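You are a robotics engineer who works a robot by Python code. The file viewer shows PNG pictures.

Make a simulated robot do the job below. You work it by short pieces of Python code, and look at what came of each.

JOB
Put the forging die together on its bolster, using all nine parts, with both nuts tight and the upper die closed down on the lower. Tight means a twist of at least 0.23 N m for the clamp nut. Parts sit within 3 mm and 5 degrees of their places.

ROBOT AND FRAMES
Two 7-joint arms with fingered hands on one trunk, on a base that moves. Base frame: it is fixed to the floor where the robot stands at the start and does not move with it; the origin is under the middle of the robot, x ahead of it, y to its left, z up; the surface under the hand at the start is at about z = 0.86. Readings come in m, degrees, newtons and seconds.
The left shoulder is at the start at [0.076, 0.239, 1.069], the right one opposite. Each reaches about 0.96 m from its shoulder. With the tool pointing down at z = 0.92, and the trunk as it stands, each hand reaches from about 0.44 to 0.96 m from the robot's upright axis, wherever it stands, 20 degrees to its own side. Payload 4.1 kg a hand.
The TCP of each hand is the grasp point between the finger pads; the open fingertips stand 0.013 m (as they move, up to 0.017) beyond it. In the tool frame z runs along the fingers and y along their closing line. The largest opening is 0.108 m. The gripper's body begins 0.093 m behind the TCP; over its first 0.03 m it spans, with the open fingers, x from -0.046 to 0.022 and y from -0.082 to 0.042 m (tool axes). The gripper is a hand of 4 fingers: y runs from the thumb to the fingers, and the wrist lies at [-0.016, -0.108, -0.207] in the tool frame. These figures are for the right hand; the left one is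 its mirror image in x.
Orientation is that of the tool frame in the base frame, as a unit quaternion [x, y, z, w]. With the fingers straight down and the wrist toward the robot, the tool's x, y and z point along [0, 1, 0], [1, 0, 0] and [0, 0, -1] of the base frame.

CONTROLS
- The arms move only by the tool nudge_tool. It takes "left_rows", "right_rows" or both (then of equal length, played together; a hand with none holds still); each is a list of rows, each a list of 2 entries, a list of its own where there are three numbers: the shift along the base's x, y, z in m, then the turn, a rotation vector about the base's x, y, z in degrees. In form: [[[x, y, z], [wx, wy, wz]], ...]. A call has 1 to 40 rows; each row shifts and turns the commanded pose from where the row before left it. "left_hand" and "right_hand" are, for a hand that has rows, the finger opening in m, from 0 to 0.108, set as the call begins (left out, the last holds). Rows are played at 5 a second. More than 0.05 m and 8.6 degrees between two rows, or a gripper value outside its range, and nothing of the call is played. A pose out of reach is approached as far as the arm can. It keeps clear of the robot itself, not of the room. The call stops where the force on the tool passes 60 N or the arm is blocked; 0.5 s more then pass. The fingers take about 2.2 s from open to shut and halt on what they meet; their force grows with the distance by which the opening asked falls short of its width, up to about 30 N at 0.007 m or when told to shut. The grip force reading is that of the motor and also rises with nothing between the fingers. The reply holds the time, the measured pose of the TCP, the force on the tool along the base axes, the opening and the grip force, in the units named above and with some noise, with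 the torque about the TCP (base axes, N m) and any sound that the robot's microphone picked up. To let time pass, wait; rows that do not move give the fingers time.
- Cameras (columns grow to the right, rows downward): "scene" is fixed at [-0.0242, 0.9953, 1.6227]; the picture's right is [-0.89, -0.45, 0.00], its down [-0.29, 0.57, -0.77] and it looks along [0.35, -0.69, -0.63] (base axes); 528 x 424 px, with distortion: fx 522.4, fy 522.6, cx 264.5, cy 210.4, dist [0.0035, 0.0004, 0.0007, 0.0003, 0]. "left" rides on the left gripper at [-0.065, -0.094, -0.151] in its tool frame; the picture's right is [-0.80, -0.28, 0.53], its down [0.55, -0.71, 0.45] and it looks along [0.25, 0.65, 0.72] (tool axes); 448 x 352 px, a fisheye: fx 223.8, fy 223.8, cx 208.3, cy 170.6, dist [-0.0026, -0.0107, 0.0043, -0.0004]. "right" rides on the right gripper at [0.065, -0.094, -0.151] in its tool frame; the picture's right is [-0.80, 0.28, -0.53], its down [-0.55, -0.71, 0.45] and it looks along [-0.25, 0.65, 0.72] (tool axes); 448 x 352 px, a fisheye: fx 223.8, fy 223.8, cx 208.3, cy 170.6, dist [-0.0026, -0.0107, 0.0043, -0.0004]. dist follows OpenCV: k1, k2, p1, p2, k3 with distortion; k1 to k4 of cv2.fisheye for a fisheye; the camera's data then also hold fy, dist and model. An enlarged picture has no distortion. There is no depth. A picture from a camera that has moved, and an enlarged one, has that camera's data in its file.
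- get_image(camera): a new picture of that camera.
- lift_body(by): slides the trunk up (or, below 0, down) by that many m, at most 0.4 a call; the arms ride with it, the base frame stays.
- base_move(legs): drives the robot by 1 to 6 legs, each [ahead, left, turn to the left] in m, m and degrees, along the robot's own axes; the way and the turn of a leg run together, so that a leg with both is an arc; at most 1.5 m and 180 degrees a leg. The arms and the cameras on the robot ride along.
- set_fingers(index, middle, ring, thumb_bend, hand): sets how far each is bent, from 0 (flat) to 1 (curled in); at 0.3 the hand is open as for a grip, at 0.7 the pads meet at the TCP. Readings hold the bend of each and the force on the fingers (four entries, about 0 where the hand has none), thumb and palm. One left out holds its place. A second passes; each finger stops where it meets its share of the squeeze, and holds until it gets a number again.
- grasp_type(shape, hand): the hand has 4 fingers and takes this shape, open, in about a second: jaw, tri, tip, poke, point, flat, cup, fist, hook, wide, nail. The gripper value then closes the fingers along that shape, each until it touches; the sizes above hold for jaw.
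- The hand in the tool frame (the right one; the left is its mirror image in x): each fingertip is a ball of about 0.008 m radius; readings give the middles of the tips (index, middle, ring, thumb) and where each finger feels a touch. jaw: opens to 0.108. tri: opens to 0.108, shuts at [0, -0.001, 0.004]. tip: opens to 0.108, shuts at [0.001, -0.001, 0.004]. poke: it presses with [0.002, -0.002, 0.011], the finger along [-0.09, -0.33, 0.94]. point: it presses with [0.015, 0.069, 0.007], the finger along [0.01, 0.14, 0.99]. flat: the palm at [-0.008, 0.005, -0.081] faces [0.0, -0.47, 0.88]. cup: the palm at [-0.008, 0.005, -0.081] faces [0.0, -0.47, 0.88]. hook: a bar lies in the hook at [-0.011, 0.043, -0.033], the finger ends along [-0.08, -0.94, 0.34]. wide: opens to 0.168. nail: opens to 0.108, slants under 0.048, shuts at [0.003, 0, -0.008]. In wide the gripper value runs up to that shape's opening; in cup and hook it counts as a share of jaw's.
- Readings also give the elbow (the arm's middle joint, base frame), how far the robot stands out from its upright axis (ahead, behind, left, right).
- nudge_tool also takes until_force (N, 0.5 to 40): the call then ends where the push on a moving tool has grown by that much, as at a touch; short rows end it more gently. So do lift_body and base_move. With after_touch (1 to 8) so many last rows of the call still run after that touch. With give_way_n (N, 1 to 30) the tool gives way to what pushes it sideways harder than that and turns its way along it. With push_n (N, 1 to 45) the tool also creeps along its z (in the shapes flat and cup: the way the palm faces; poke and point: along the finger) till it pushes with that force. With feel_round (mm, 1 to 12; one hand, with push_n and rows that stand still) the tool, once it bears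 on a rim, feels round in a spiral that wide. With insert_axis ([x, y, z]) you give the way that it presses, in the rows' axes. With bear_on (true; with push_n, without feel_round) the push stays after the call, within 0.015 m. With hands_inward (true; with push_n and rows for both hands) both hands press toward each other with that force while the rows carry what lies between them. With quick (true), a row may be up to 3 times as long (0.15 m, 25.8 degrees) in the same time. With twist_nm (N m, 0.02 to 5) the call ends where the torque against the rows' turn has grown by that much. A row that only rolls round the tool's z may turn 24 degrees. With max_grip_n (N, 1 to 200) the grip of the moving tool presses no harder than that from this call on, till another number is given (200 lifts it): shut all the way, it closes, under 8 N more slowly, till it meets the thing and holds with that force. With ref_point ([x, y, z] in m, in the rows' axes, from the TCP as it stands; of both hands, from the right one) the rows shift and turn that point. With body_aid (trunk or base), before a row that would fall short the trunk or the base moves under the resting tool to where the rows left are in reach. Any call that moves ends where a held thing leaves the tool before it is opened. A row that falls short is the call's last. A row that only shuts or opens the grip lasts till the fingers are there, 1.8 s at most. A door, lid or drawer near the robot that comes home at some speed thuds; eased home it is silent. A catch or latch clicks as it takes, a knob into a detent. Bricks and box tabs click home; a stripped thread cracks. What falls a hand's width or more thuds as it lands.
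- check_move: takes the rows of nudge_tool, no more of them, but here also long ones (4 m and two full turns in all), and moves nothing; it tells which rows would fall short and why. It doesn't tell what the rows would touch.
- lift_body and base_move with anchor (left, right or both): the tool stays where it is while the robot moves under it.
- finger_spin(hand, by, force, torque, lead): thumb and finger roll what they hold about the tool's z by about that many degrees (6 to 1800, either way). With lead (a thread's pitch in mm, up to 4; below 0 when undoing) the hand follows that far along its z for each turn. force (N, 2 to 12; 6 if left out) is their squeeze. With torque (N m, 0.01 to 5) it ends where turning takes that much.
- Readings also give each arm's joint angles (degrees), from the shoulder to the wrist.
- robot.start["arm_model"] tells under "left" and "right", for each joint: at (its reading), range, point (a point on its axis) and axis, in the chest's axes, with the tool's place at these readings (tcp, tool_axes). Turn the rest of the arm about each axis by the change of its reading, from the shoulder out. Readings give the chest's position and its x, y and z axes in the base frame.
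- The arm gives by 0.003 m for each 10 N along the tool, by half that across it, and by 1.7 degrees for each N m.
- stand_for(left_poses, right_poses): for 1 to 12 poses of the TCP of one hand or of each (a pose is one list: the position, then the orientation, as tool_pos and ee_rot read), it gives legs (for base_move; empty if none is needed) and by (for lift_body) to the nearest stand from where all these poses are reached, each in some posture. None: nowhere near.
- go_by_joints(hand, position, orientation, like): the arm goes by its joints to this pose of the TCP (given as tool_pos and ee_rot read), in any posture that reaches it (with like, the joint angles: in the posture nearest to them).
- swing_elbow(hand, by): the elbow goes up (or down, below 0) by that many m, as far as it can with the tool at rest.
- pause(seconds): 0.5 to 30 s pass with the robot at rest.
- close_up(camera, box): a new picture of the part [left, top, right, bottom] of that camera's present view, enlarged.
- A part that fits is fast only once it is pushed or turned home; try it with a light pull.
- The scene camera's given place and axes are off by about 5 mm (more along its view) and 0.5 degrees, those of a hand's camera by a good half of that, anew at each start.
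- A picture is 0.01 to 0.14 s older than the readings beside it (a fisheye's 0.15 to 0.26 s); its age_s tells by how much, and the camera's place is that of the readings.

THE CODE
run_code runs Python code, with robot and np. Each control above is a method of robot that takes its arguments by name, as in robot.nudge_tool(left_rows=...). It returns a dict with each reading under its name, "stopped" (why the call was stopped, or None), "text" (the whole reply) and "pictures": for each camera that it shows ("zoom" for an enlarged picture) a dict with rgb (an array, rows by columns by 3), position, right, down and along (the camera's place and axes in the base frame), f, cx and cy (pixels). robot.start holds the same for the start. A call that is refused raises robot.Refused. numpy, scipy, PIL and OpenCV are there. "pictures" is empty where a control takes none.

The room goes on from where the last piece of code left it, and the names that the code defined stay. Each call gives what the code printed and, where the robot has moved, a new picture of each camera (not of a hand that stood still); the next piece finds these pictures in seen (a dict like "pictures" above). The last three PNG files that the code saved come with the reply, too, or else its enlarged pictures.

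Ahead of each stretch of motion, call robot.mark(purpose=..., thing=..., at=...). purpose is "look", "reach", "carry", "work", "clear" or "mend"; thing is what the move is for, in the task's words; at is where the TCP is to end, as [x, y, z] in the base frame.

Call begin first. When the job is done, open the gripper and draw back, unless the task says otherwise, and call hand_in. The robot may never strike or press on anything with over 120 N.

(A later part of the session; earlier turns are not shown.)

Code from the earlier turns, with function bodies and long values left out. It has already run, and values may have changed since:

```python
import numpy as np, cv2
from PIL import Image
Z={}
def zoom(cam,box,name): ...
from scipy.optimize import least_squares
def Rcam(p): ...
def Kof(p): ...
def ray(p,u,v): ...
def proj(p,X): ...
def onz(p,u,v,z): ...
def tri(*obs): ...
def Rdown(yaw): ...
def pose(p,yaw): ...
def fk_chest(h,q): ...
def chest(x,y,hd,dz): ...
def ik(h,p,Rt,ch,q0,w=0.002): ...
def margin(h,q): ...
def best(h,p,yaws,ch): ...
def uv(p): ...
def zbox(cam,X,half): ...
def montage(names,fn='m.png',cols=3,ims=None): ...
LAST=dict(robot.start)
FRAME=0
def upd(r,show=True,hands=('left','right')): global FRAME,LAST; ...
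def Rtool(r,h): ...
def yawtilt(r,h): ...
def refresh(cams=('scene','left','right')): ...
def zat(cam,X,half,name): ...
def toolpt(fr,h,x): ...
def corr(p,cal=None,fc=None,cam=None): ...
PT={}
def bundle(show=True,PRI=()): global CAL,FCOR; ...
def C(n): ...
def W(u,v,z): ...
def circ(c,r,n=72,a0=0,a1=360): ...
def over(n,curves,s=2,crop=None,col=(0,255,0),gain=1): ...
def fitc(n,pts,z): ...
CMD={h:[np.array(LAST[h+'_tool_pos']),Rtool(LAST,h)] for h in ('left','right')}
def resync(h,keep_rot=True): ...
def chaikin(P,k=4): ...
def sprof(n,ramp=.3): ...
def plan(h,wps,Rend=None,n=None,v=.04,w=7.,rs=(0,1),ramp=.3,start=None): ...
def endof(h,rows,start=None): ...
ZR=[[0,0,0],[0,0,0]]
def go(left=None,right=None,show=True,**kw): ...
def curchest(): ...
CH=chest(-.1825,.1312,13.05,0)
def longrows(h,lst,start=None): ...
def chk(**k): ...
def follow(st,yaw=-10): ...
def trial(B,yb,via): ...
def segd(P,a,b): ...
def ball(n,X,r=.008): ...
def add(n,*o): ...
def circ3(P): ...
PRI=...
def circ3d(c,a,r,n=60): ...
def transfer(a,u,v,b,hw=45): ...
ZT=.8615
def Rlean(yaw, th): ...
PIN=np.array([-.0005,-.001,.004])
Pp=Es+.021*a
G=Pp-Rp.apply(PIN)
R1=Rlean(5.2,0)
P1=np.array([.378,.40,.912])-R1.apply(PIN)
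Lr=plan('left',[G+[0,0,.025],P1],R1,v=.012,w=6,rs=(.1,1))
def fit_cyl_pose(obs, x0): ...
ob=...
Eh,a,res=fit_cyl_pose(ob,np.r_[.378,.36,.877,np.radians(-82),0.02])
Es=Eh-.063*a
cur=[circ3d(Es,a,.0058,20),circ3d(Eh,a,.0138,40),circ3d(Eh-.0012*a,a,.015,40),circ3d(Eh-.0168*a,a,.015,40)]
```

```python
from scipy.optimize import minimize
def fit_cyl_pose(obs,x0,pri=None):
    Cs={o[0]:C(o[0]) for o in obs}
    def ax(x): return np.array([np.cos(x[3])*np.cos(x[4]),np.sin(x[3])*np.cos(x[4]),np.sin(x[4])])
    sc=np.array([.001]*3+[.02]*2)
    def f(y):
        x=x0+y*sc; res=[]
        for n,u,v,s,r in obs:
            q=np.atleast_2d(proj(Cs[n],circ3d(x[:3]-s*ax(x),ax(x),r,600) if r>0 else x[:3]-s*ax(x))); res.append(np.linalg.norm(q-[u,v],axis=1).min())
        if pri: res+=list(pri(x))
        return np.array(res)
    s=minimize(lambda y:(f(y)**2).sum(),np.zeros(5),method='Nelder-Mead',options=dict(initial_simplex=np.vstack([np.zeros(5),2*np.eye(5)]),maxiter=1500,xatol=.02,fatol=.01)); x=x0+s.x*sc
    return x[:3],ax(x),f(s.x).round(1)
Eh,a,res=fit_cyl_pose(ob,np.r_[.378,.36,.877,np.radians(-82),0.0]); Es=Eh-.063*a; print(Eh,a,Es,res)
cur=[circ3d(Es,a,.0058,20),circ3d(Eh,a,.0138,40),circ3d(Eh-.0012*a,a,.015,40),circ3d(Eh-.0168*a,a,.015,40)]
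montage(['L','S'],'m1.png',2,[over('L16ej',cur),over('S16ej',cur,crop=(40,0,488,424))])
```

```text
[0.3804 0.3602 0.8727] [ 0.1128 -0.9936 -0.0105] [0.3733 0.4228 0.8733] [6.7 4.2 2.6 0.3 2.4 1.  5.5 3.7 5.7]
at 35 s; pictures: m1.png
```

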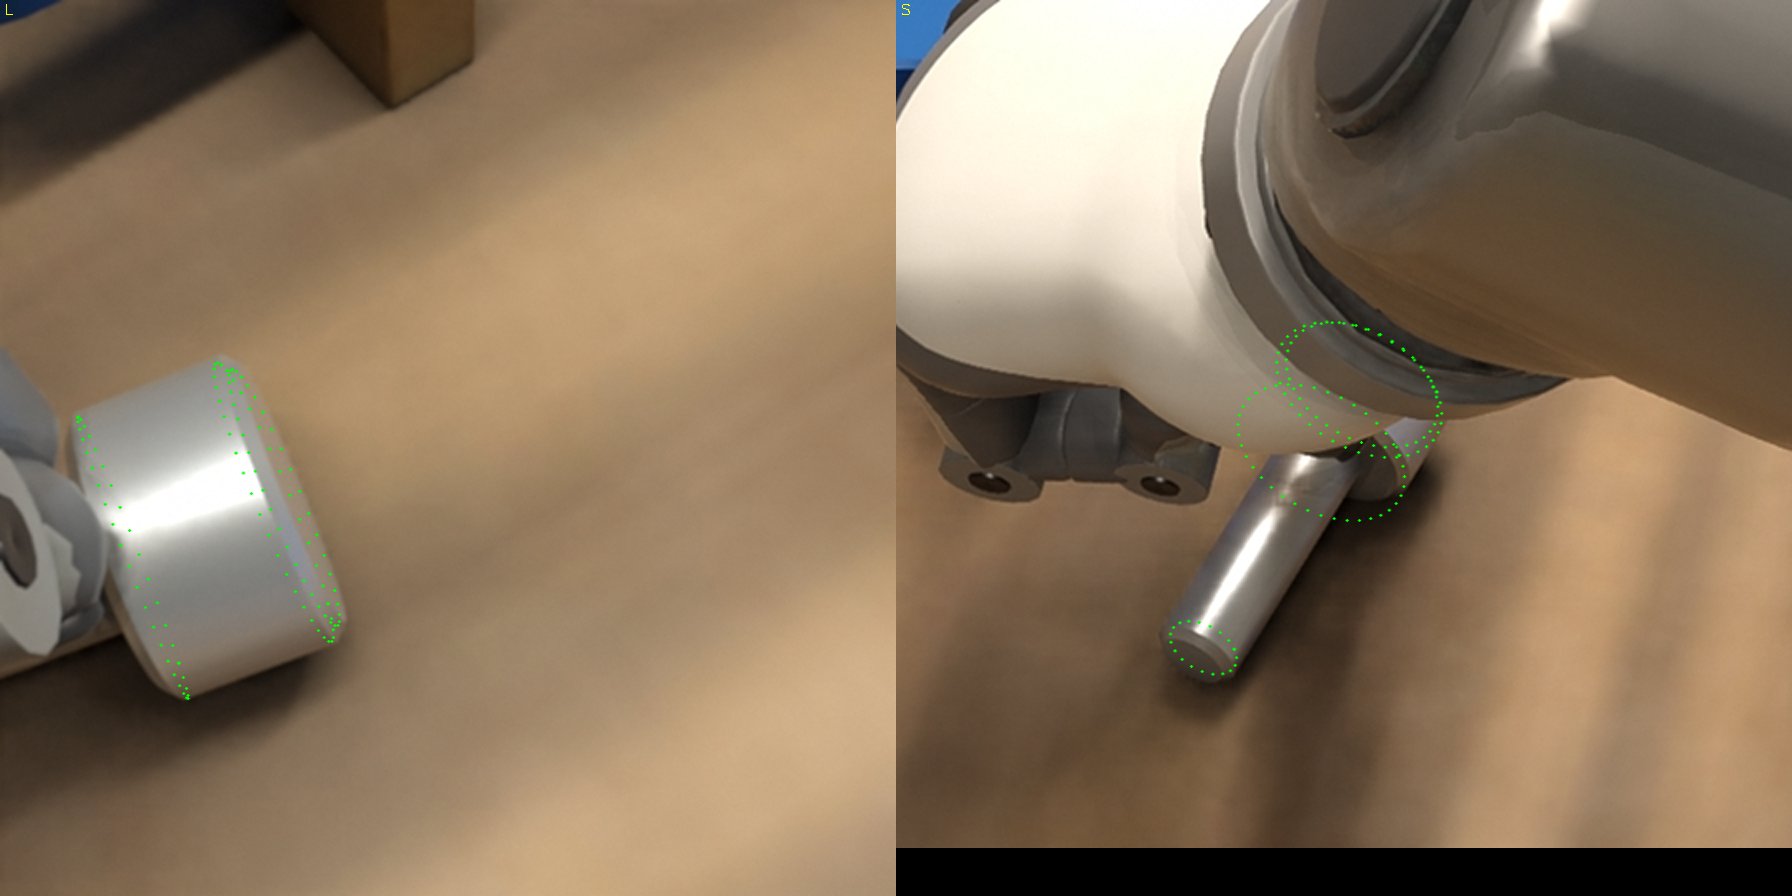

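```python
ims=[]
ob2=[ob[0],ob[1],ob[2],ob[4],ob[5],('S16ej',40+(1408-896)/2,478/2,.0168,.015),('S16ej',40+(1380-896)/2,501/2,.0168,.015)]
for el,zz in ((0,.877),(9.5,.879)):
    Eh,a,res=fit_cyl_pose(ob2,np.r_[.378,.36,zz,np.radians(-82),np.radians(el)],lambda x:[(x[2]-zz)/.0003,(x[4]-np.radians(el))/.003]); Es=Eh-.063*a; print(Eh,a,Es,res)
    cur=[circ3d(Es,a,.0058,20),circ3d(Eh,a,.0138,40),circ3d(Eh-.0012*a,a,.015,40),circ3d(Eh-.0168*a,a,.015,40)]
    ims+=[over('L16ej',cur,crop=(0,130,250,380)),over('S16ej',cur,crop=(130,130,380,380))]
montage(list('abcd'),'m1.png',2,ims)
```

```text
[0.3789 0.3604 0.8759] [ 0.0922 -0.9957  0.0097] [0.3731 0.4231 0.8753] [ 9.7  2.4  2.5  0.4  0.3  0.7  2.5 -3.6  3.2]
[0.3776 0.36   0.879 ] [ 0.0296 -0.9859  0.1648] [0.3757 0.4221 0.8686] [ 0.7  1.   0.   0.7  0.4  0.1  1.4 -0.1 -0.1]
at 35 s; pictures: m1.png
```

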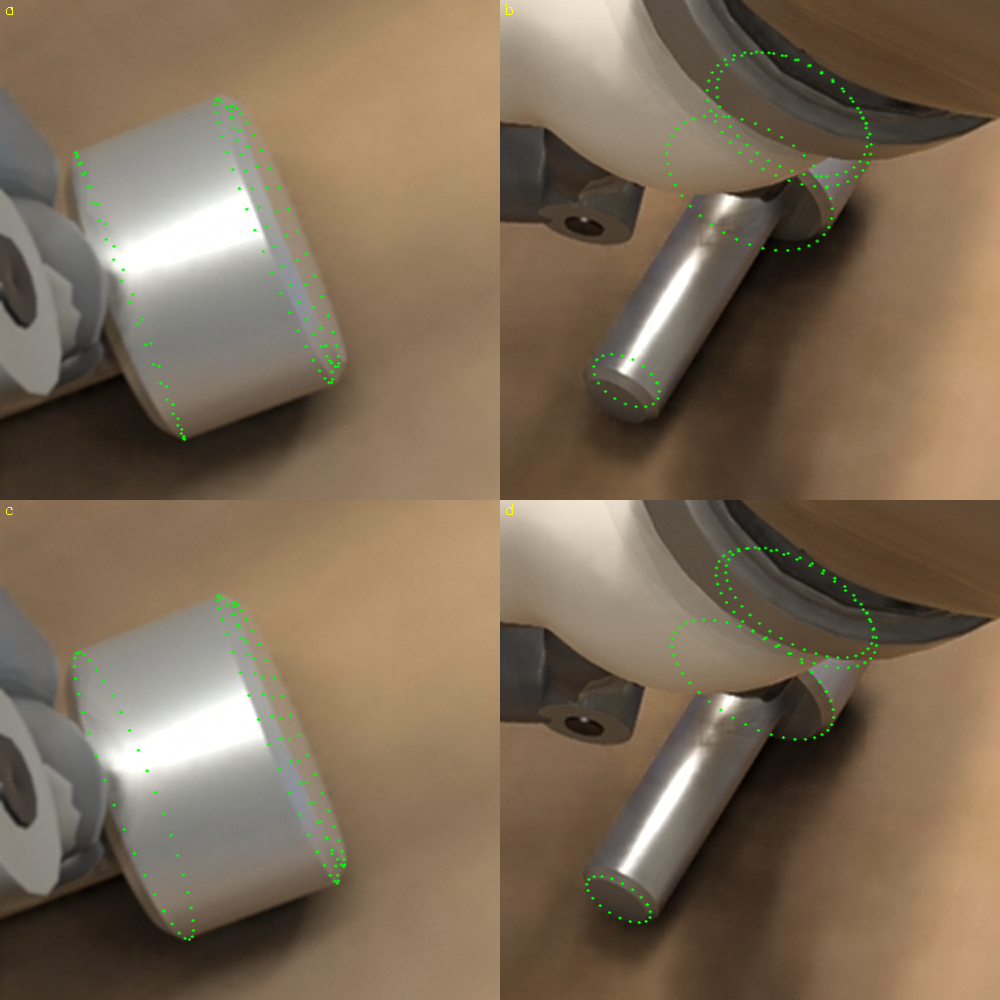

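```python
Rp=Rlean(1.7,40); Pp=Eh-.010*a-[0,0,.0015]; G=Pp-Rp.apply(PIN); print(Pp,G)
Lr=plan('left',[CMD['left'][0]+[0,0,.012],G+[0,0,.025],G],Rp,n=12)
res=chk(left_rows=Lr); print(res)
if res==['every row is in reach']:
    robot.mark(purpose='mend',thing='ejector pin',at=[float(x) for x in G])
    r=go(Lr+[ZR,ZR],left_hand=.048); print(r['left_fingertips'],r.get('left_touch'))
    refresh(); zat('left',Pp,50,'L17ej')
    tl=[toolpt(FRAME,'left',LAST['left_fingertips'][i]) for i in (0,3)]; print(tl,Pp)
    Image.fromarray(over('L17ej',cur+[ball('L17ej',t,.007) for t in tl])).save('m1.png')
```

```text
[0.3773 0.3698 0.8758] [0.3782 0.3728 0.8786]
['every row is in reach']
t 37.7 stopped: None frame 17
   ["left joints allow a turn about the tool's z of: [20.0, -160.0]"]
  left [0.3766 0.3737 0.8794] yaw/tilt [  1.49   1.   -36.77] F [1.3, -0.4, -0.4] M [0.0, 0.0, -0.01] open 0.048 grip 0.0 ff [0.0, 0.1, 0.0, 0.1, 0.0, 0.0]
   cmd [0.3782 0.3728 0.8786] meas-cmd mm [-1.6  0.9  0.8] rot [ 0.06 -0.06 -0.21] elbow [-0.0051, 0.7337, 1.0352] q [55.7, 69.4, -62.1, 126.7, 57.6, -36.5, 82.5]
[[-0.0005, 0.0327, 0.0045], [0.0103, -0.0043, -0.0512], [0.0274, -0.0064, -0.061], [0.0033, -0.0321, 0.0031]] None
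[array([0.4094, 0.3713, 0.8763]), array([0.3445, 0.3734, 0.8749])] [0.3773 0.3698 0.8758]
at 38 s; pictures: scene, left, m1.png
```

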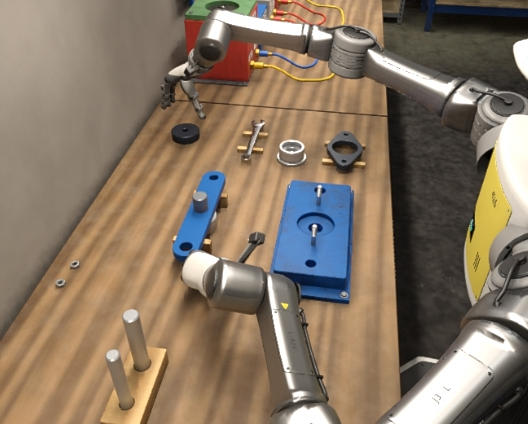

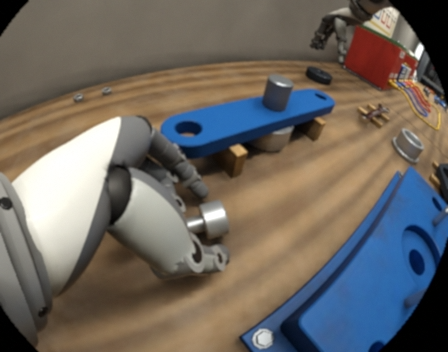

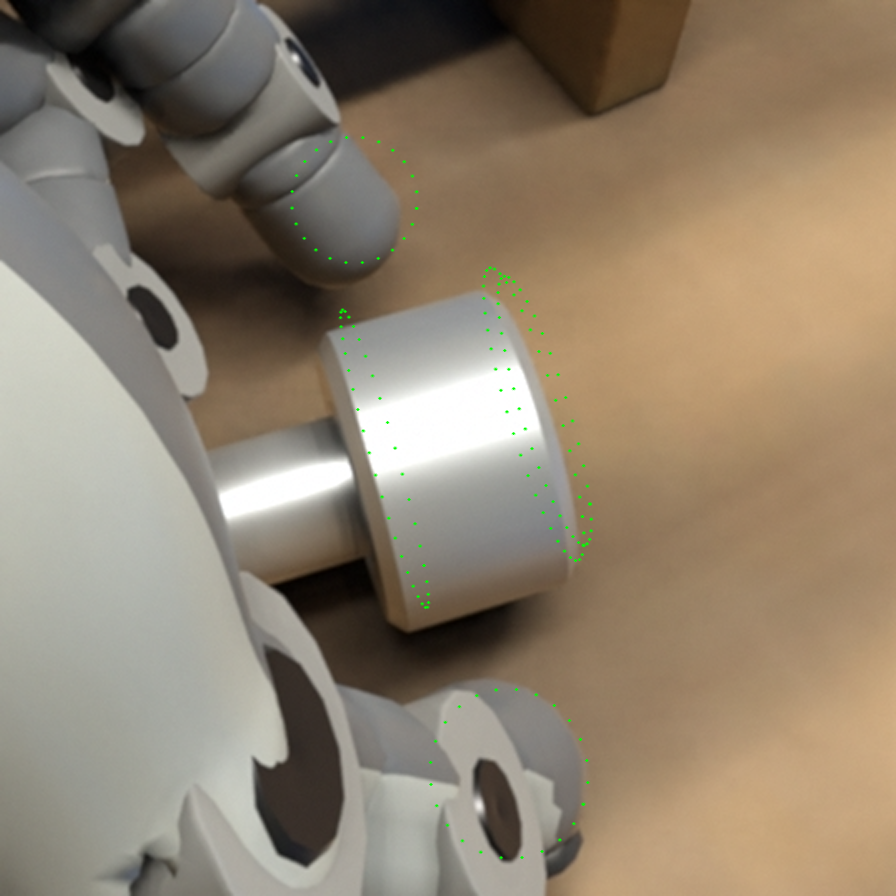

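```python
def tt(r,h='left'): print('   tips',r[h+'_fingertips'],'touch',r.get(h+'_touch'),'meanF',r.get(h+'_mean force'))
r=go([ZR],left_hand=0,max_grip_n=20); tt(r)
r=upd(robot.pause(seconds=.5),hands=('left',)); tt(r)
refresh(('left',)); box=zbox('left',Pp,50)
def zb_(cam,box,name):
    p=robot.close_up(camera=cam,box=box)['pictures']['zoom']; p['cam']=cam; p['frame']=FRAME; Z[name]=p
zb_('left',box,'t0')
r=go(plan('left',[CMD['left'][0]+[0,0,.007]],n=3)+[ZR]); tt(r); zb_('left',box,'t1')
r=upd(robot.pause(seconds=1),hands=('left',)); tt(r); zb_('left',box,'t2')
montage(['t0','t1','t2'],'m1.png',3)
```

```text
t 39.4 stopped: None frame 18
   ["left joints allow a turn about the tool's z of: [20.0, -160.0]"]
  left [0.3765 0.3736 0.879 ] yaw/tilt [  1.64   1.06 -36.77] F [-0.2, 0.2, 0.2] M [0.0, -0.02, 0.04] open 0.0228 grip 19.8 ff [20.1, 0.0, 0.1, 0.1, 20.3, 0.1]
   cmd [0.3782 0.3728 0.8786] meas-cmd mm [-1.7  0.8  0.4] rot [ 0.05 -0.01 -0.06] elbow [-0.0051, 0.7337, 1.0352] q [55.7, 69.4, -62.1, 126.7, 57.5, -36.5, 82.6]
   tips [[-0.0052, 0.0173, 0.0048], [0.0106, -0.0044, -0.0566], [0.0269, -0.007, -0.0651], [0.0007, -0.0209, 0.0031]] touch [[-0.0047, 0.0131, 0.0053], None, None, [-0.0002, -0.0158, 0.0033]] meanF [0.22, 0.07, -0.26]
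t 39.9 stopped: None frame 19
  left [0.3766 0.3735 0.8792] yaw/tilt [  1.64   1.06 -36.77] F [0.8, 0.9, -0.3] M [-0.01, 0.01, 0.0] open 0.0216 grip 19.8 ff [19.3, 0.0, 0.1, 0.0, 19.6, 0.1]
   tips [[-0.0052, 0.0173, 0.0048], [0.0097, -0.0041, -0.061], [0.0272, -0.0069, -0.0695], [0.0007, -0.0209, 0.0031]] touch [[-0.005, 0.0123, 0.006], None, None, [0.0002, -0.0157, 0.0033]] meanF [0.01, 0.27, -0.41]
t 41.2 stopped: None frame 20
   ["left joints allow a turn about the tool's z of: [20.0, -160.0]"]
  left [0.378  0.3747 0.8861] yaw/tilt [  1.49   1.   -36.77] F [-0.1, -0.5, -0.9] M [0.03, 0.0, 0.0] open 0.0213 grip 19.6 ff [20.1, 0.1, 0.0, 0.1, 20.2, 0.1]
   cmd [0.3782 0.3728 0.8856] meas-cmd mm [-0.2  1.9  0.5] rot [ 0.06 -0.06 -0.21] elbow [-0.0024, 0.7353, 1.0413] q [56.5, 69.9, -61.8, 127.0, 58.7, -36.8, 82.4]
   tips [[-0.0052, 0.0173, 0.0048], [0.0105, -0.0031, -0.0627], [0.0268, -0.0056, -0.0713], [0.0007, -0.0209, 0.0031]] touch [[-0.0054, 0.0131, 0.0051], None, None, [0.0004, -0.0156, 0.0033]] meanF None
t 42.2 stopped: None frame 21
  left [0.3781 0.3746 0.886 ] yaw/tilt [  1.64   1.06 -36.77] F [0.9, 0.0, -1.6] M [0.0, 0.01, 0.02] open 0.02 grip 19.7 ff [19.8, 0.1, 0.0, 0.0, 19.9, 0.0]
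   tips [[-0.0005, 0.0181, 0.0045], [0.0105, -0.0031, -0.0627], [0.0268, -0.0056, -0.0713], [0.0007, -0.0209, 0.0031]] touch [[0.0001, 0.014, 0.004], None, None, [0.0014, -0.0157, 0.003]] meanF [0.36, 0.06, -1.58]
at 42 s; pictures: scene, left, m1.png
```

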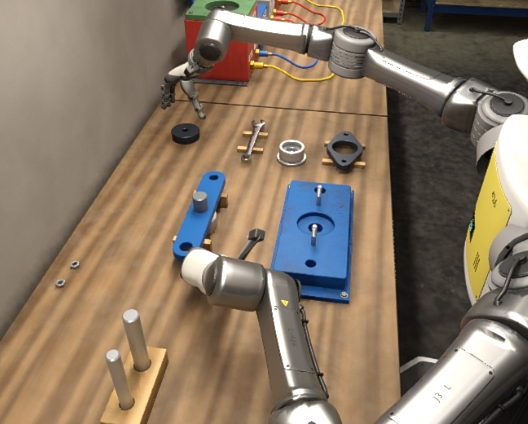

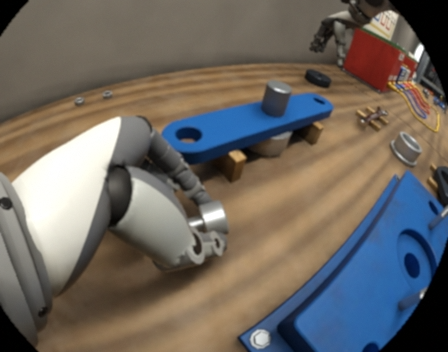

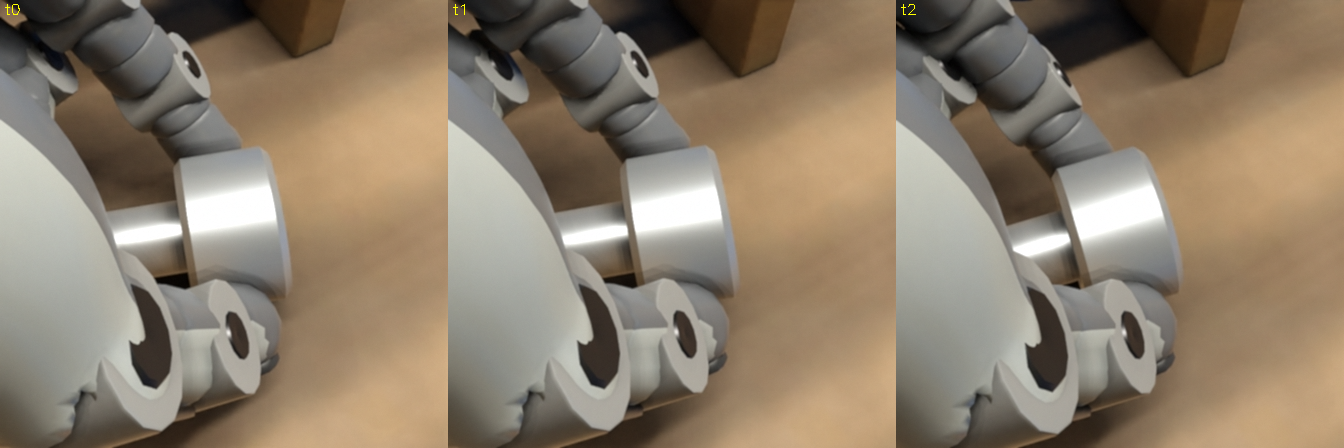

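```python
CMD['left'][0]=np.array([.378,.3745,.886])
R2=Rlean(-20,-46); Pset=W(.47,.38,ZT+.024); P2=Pset-R2.apply(PIN)
Lr=plan('left',[(CMD['left'][0]+P2)/2+[0,0,.012],P2],R2,v=.012,w=6.5)
res=chk(left_rows=Lr); print(len(Lr),res)
st=CMD['left']
for i in range(0,len(Lr)+1,4):
    p,R=endof('left',Lr[:i]); print(uv(p),'cam',uv(p+R.apply([-.065,-.094,-.151])))
q,e,er,pts=ik('left',P2,R2,CH,LAST['left_joint angles']); print(q.round(0),e,pts[3:])
if res==['every row is in reach']:
    robot.mark(purpose='mend',thing='ejector pin',at=[float(x) for x in P2])
    r=go(Lr+[ZR,ZR]); tt(r)
    refresh(); zat('left',Pset+[0,0,.01],55,'L22ej'); zat('scene',Pset+[0,0,.01],44,'S22ej')
    montage(['L','S'],'m1.png',2,[over('L22ej',[]),over('S22ej',[],crop=(40,0,488,424))])
```

```text
18 ['every row is in reach']
[0.4735 0.2427 0.886 ] cam [0.3961 0.3139 1.0435]
[0.4729 0.2624 0.8899] cam [0.382  0.3056 1.0503]
[0.4717 0.3002 0.8958] cam [0.3526 0.2934 1.0428]
[0.4705 0.3387 0.8945] cam [0.3238 0.2935 1.0054]
[0.4694 0.372  0.8895] cam [0.3036 0.3088 0.9557]
[ 73.  67. -87. 140.  20. -90.  49.] 1.3270200708318967e-07 [[0.0418 0.7147 1.0893]
 [0.0946 0.625  1.053 ]
 [0.1844 0.4093 1.044 ]
 [0.2263 0.4277 1.0136]]
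t 46.7 stopped: None frame 22
   ["left joints allow a turn about the tool's z of: [260.0, -30.0]"]
  left [0.332  0.5007 0.889 ] yaw/tilt [-19.9   13.89  38.82] F [-0.4, -0.3, -1.0] M [-0.03, 0.0, -0.02] open 0.0196 grip 19.8 ff [21.1, 0.0, 0.1, 0.0, 21.1, 0.1]
   cmd [0.3332 0.5016 0.8886] meas-cmd mm [-1.2 -0.9  0.4] rot [0.1 0.2 0.1] elbow [0.0421, 0.7139, 1.0994] q [74.3, 67.7, -89.2, 141.4, 19.9, -90.2, 50.0]
   tips [[-0.0006, 0.0193, 0.0047], [0.0105, -0.0031, -0.0627], [0.0268, -0.0056, -0.0713], [0.0005, -0.0198, 0.0032]] touch [[0.0001, 0.0157, 0.0054], None, None, [0.0011, -0.0138, 0.0026]] meanF [0.28, -0.03, -1.69]
at 47 s; pictures: scene, left, m1.png
```

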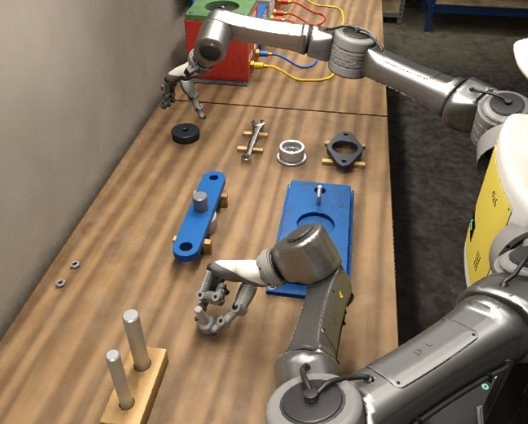

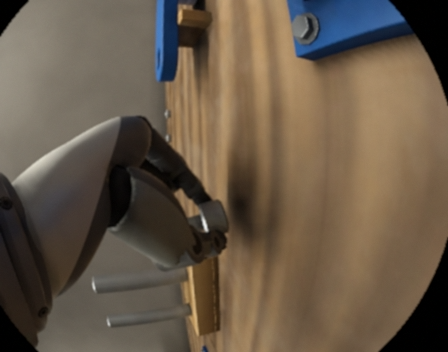

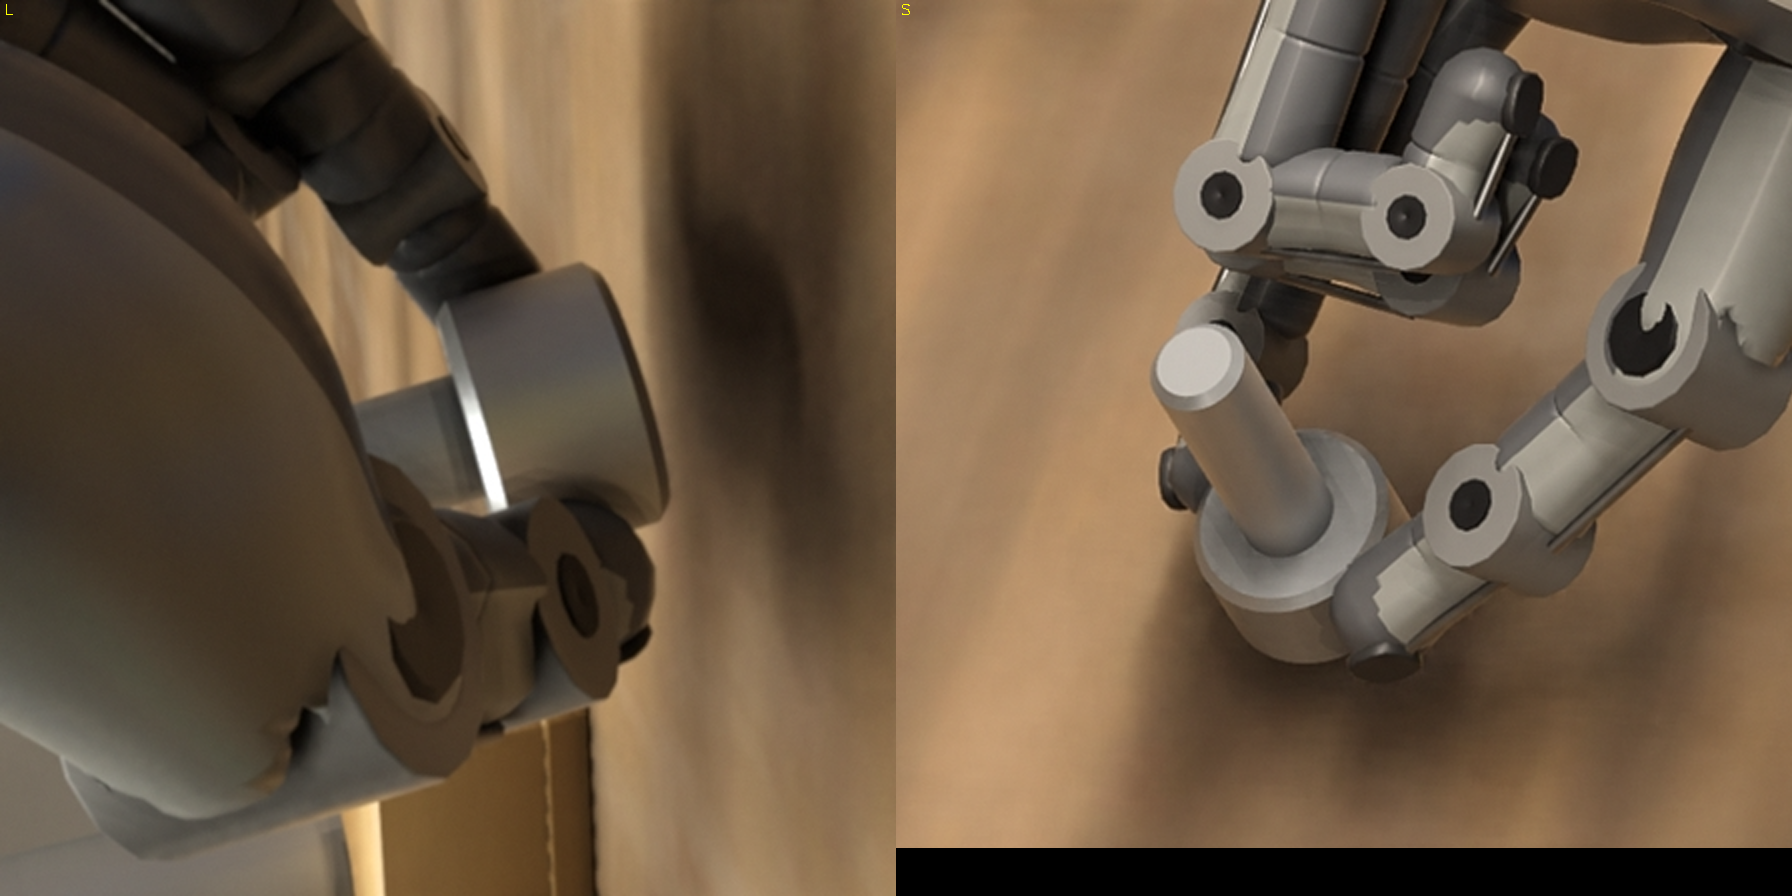

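```python
Lr=plan('left',[CMD['left'][0]-[0,0,.016]],n=8,ramp=.1); print(chk(left_rows=Lr))
r=go(Lr,until_force=2.5); tt(r)
if r['stopped']:
    r=go([ZR,ZR,ZR],left_hand=.052); tt(r)
    r=upd(robot.pause(seconds=.5),hands=('left',))
refresh(); zat('left',Pset+[0,0,.0],55,'L25ej'); zat('scene',Pset+[0,0,.01],44,'S25ej')
montage(['L','S'],'m1.png',2,[over('L25ej',[]),over('S25ej',[],crop=(40,0,488,424))])
```

```text
['every row is in reach']
t 48.4 stopped: stopped in row 6 (left hand): the force on the tool changed by as much as was asked; the commanded pose now lies on the row's line, as far along as the tool got frame 23
   ["left joints allow a turn about the tool's z of: [260.0, -30.0]", "stopped in row 6 (left hand): the force on the tool changed by as much as was asked; the commanded pose now lies on the row's line, as far along as the tool got"]
  left [0.3328 0.5013 0.8803] yaw/tilt [-19.9   13.89  38.82] F [0.2, -0.4, -1.4] M [0.0, 0.01, -0.01] open 0.0202 grip 19.8 ff [21.0, 0.0, 0.0, 0.0, 20.9, 0.0]
   cmd [0.3332 0.5016 0.8726] meas-cmd mm [-0.4 -0.3  7.7] rot [0.1 0.2 0.1] elbow [0.0436, 0.7156, 1.09] q [73.2, 67.2, -89.6, 140.8, 18.5, -90.1, 50.2]
   tips [[-0.0006, 0.0193, 0.0047], [0.0105, -0.0031, -0.0627], [0.0268, -0.0056, -0.0713], [0.0005, -0.0198, 0.0032]] touch [[0.0003, 0.0152, 0.0051], None, None, [0.0009, -0.015, 0.0043]] meanF None
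t 50.5 stopped: None frame 24
   ["left joints allow a turn about the tool's z of: [260.0, -30.0]"]
  left [0.3331 0.5017 0.8803] yaw/tilt [-20.01  14.    38.86] F [-0.3, -0.1, 0.8] M [-0.01, -0.02, 0.0] open 0.0514 grip 0.1 ff [0.0, 0.1, 0.6, 0.0, 0.0, 0.1]
   cmd [0.3328 0.5013 0.8803] meas-cmd mm [0.3 0.4 0. ] rot [ 0.2   0.14 -0.01] elbow [0.0447, 0.7149, 1.091] q [73.3, 67.2, -89.6, 140.8, 18.6, -90.2, 50.2]
   tips [[-0.0001, 0.0334, 0.0052], [0.0099, -0.0038, -0.051], [0.0263, -0.0077, -0.0589], [0.002, -0.0335, 0.0028]] touch [None, None, [0.0285, 0.0001, -0.0328], None] meanF [-0.13, -0.4, 0.37]
t 51.0 stopped: None frame 25
  left [0.3329 0.5018 0.8803] yaw/tilt [-20.01  14.    38.86] F [-0.3, 0.3, 0.4] M [0.01, 0.01, -0.03] open 0.0514 grip 0.0 ff [0.1, 0.0, 0.4, 0.0, 0.1, 0.0]
at 51 s; pictures: scene, left, m1.png
```

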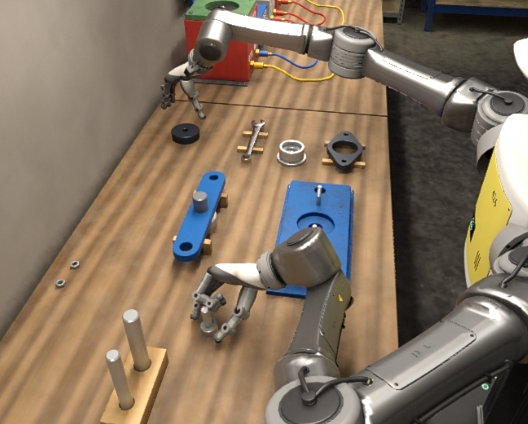

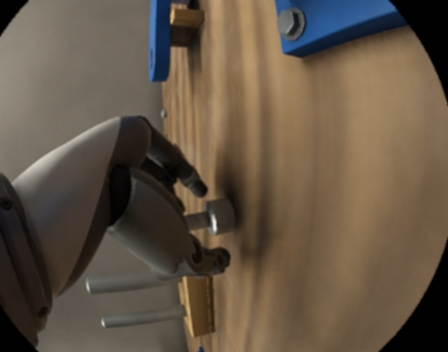

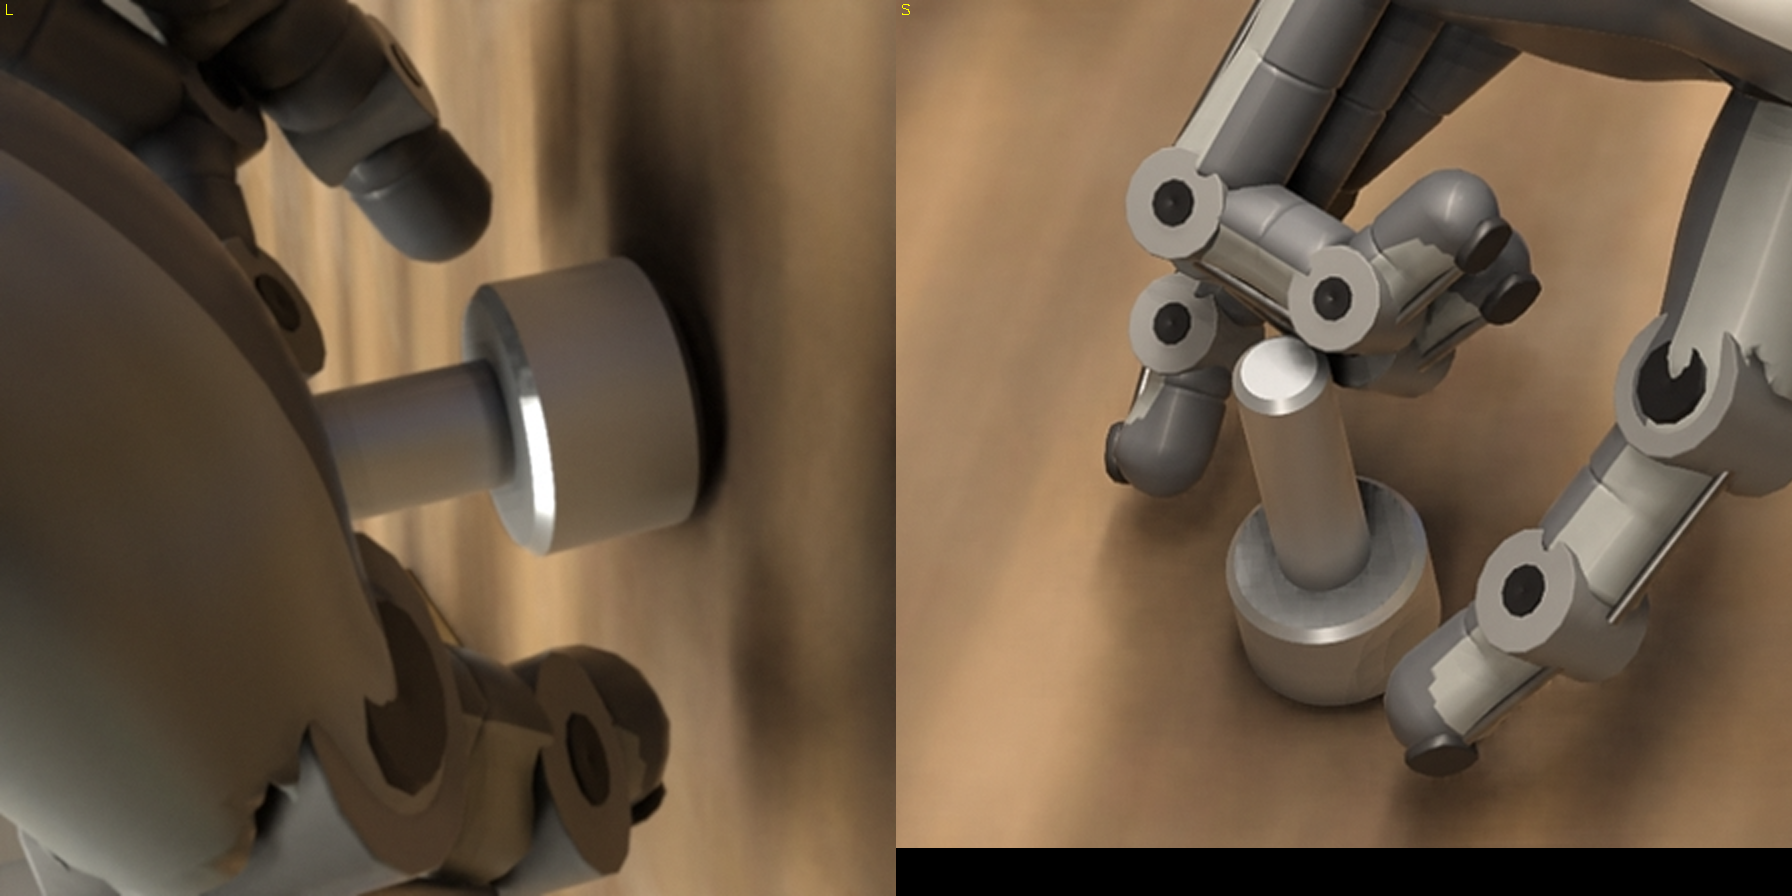

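```python
H=np.array([.333,.501,.958])
Lr=plan('left',[H],-40,v=.016,w=7.5,rs=(.2,1))
res=chk(left_rows=Lr+longrows('left',[([.333,.501,.88],-40)],endof('left',Lr))); print(len(Lr),res)
if res==['every row is in reach']:
    robot.mark(purpose='mend',thing='ejector pin',at=[float(x) for x in H])
    r=go(Lr); tt(r)
    refresh(); zat('scene',Pset+[0,0,.02],44,'S26ej'); Image.fromarray(over('S26ej',[])).save('m1.png')
```

```text
14 ['every row is in reach']
t 54.2 stopped: None frame 26
   ["left joints allow a turn about the tool's z of: [180.0, -150.0]"]
  left [0.3327 0.4994 0.958 ] yaw/tilt [-39.84  -0.1    0.21] F [0.3, -0.3, 0.2] M [-0.01, -0.02, 0.01] open 0.0516 grip 0.0 ff [0.0, 0.0, 0.1, 0.0, 0.0, 0.1]
   cmd [0.333 0.501 0.958] meas-cmd mm [-0.3 -1.6  0. ] rot [0.21 0.1  0.16] elbow [-0.0502, 0.7405, 1.1798] q [84.4, 85.0, -73.8, 123.9, 100.4, -49.1, 5.3]
   tips [[-0.0001, 0.0334, 0.0052], [0.0099, -0.0038, -0.051], [0.0275, -0.0076, -0.0594], [0.002, -0.0335, 0.0028]] touch None meanF None
at 54 s; pictures: scene, left, m1.png
```

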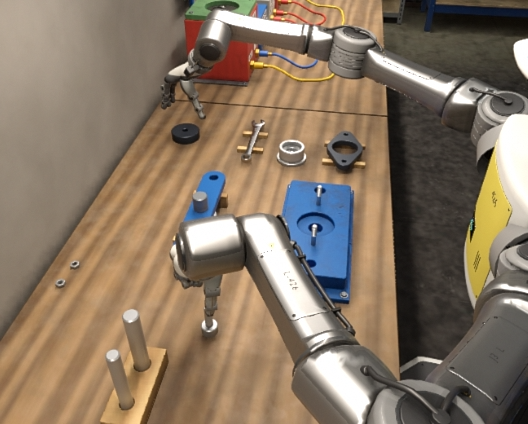

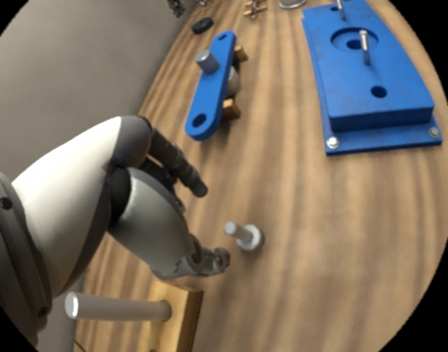

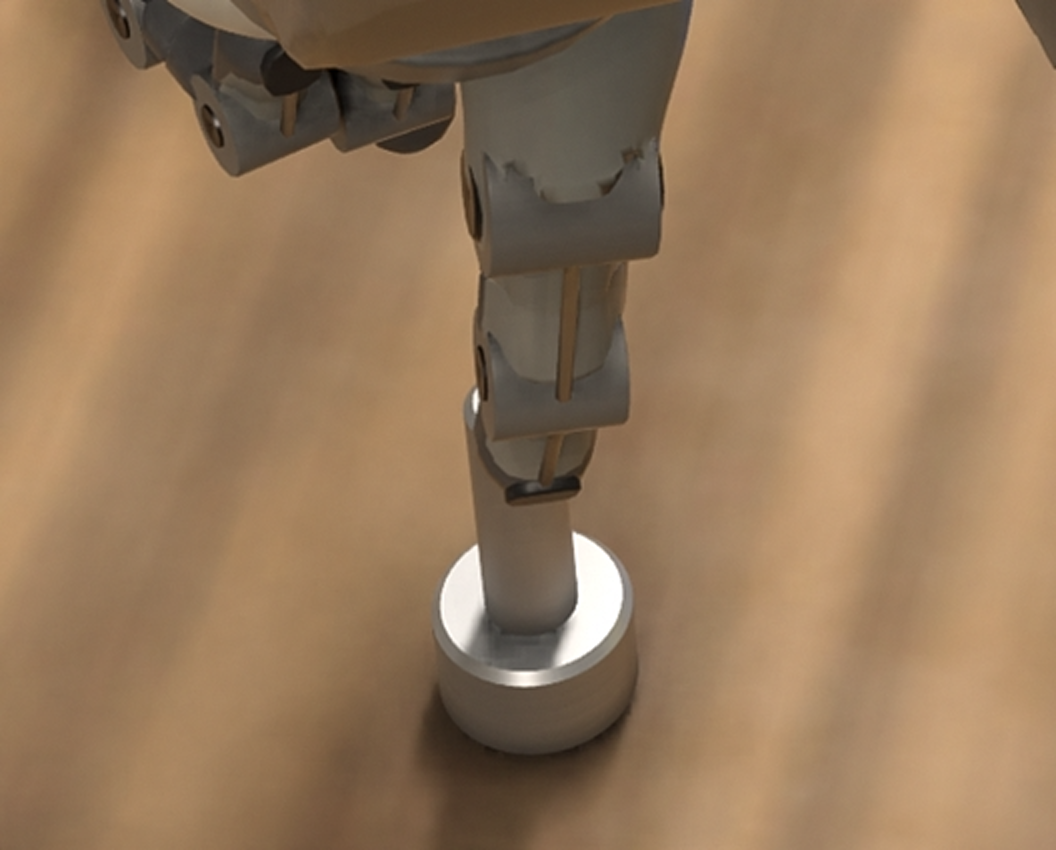

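```python
r=upd(robot.grasp_type(shape='jaw',hand='left'),hands=('left',))
refresh(); zat('left',Pset+[0,0,.01],30,'L27ej'); zat('scene',Pset+[0,0,.02],44,'S27ej')
for n in ('upL','shank','bolt','pilB','h1','st2'): zat('left',PT[n],24,'L27'+n)
montage(['L','S'],'m1.png',2,[over('L27ej',[]),over('S27ej',[],crop=(40,0,488,424))])
ns=('upL','shank','bolt','pilB','h1','st2'); montage(ns,'m2.png',3,[over('L27'+n,[PT[n]],s=1) for n in ns])
```

```text
t 55.1 stopped: None frame 27
  left [0.3326 0.4995 0.9576] yaw/tilt [-39.84  -0.2    0.16] F [-0.2, 0.3, -0.2] M [0.0, 0.0, -0.01] open 0.1025 grip 0.1 ff [0.0, 0.0, 0.0, 0.0, 0.0, 0.0]
at 55 s; pictures: scene, left, m1.png, m2.png
```

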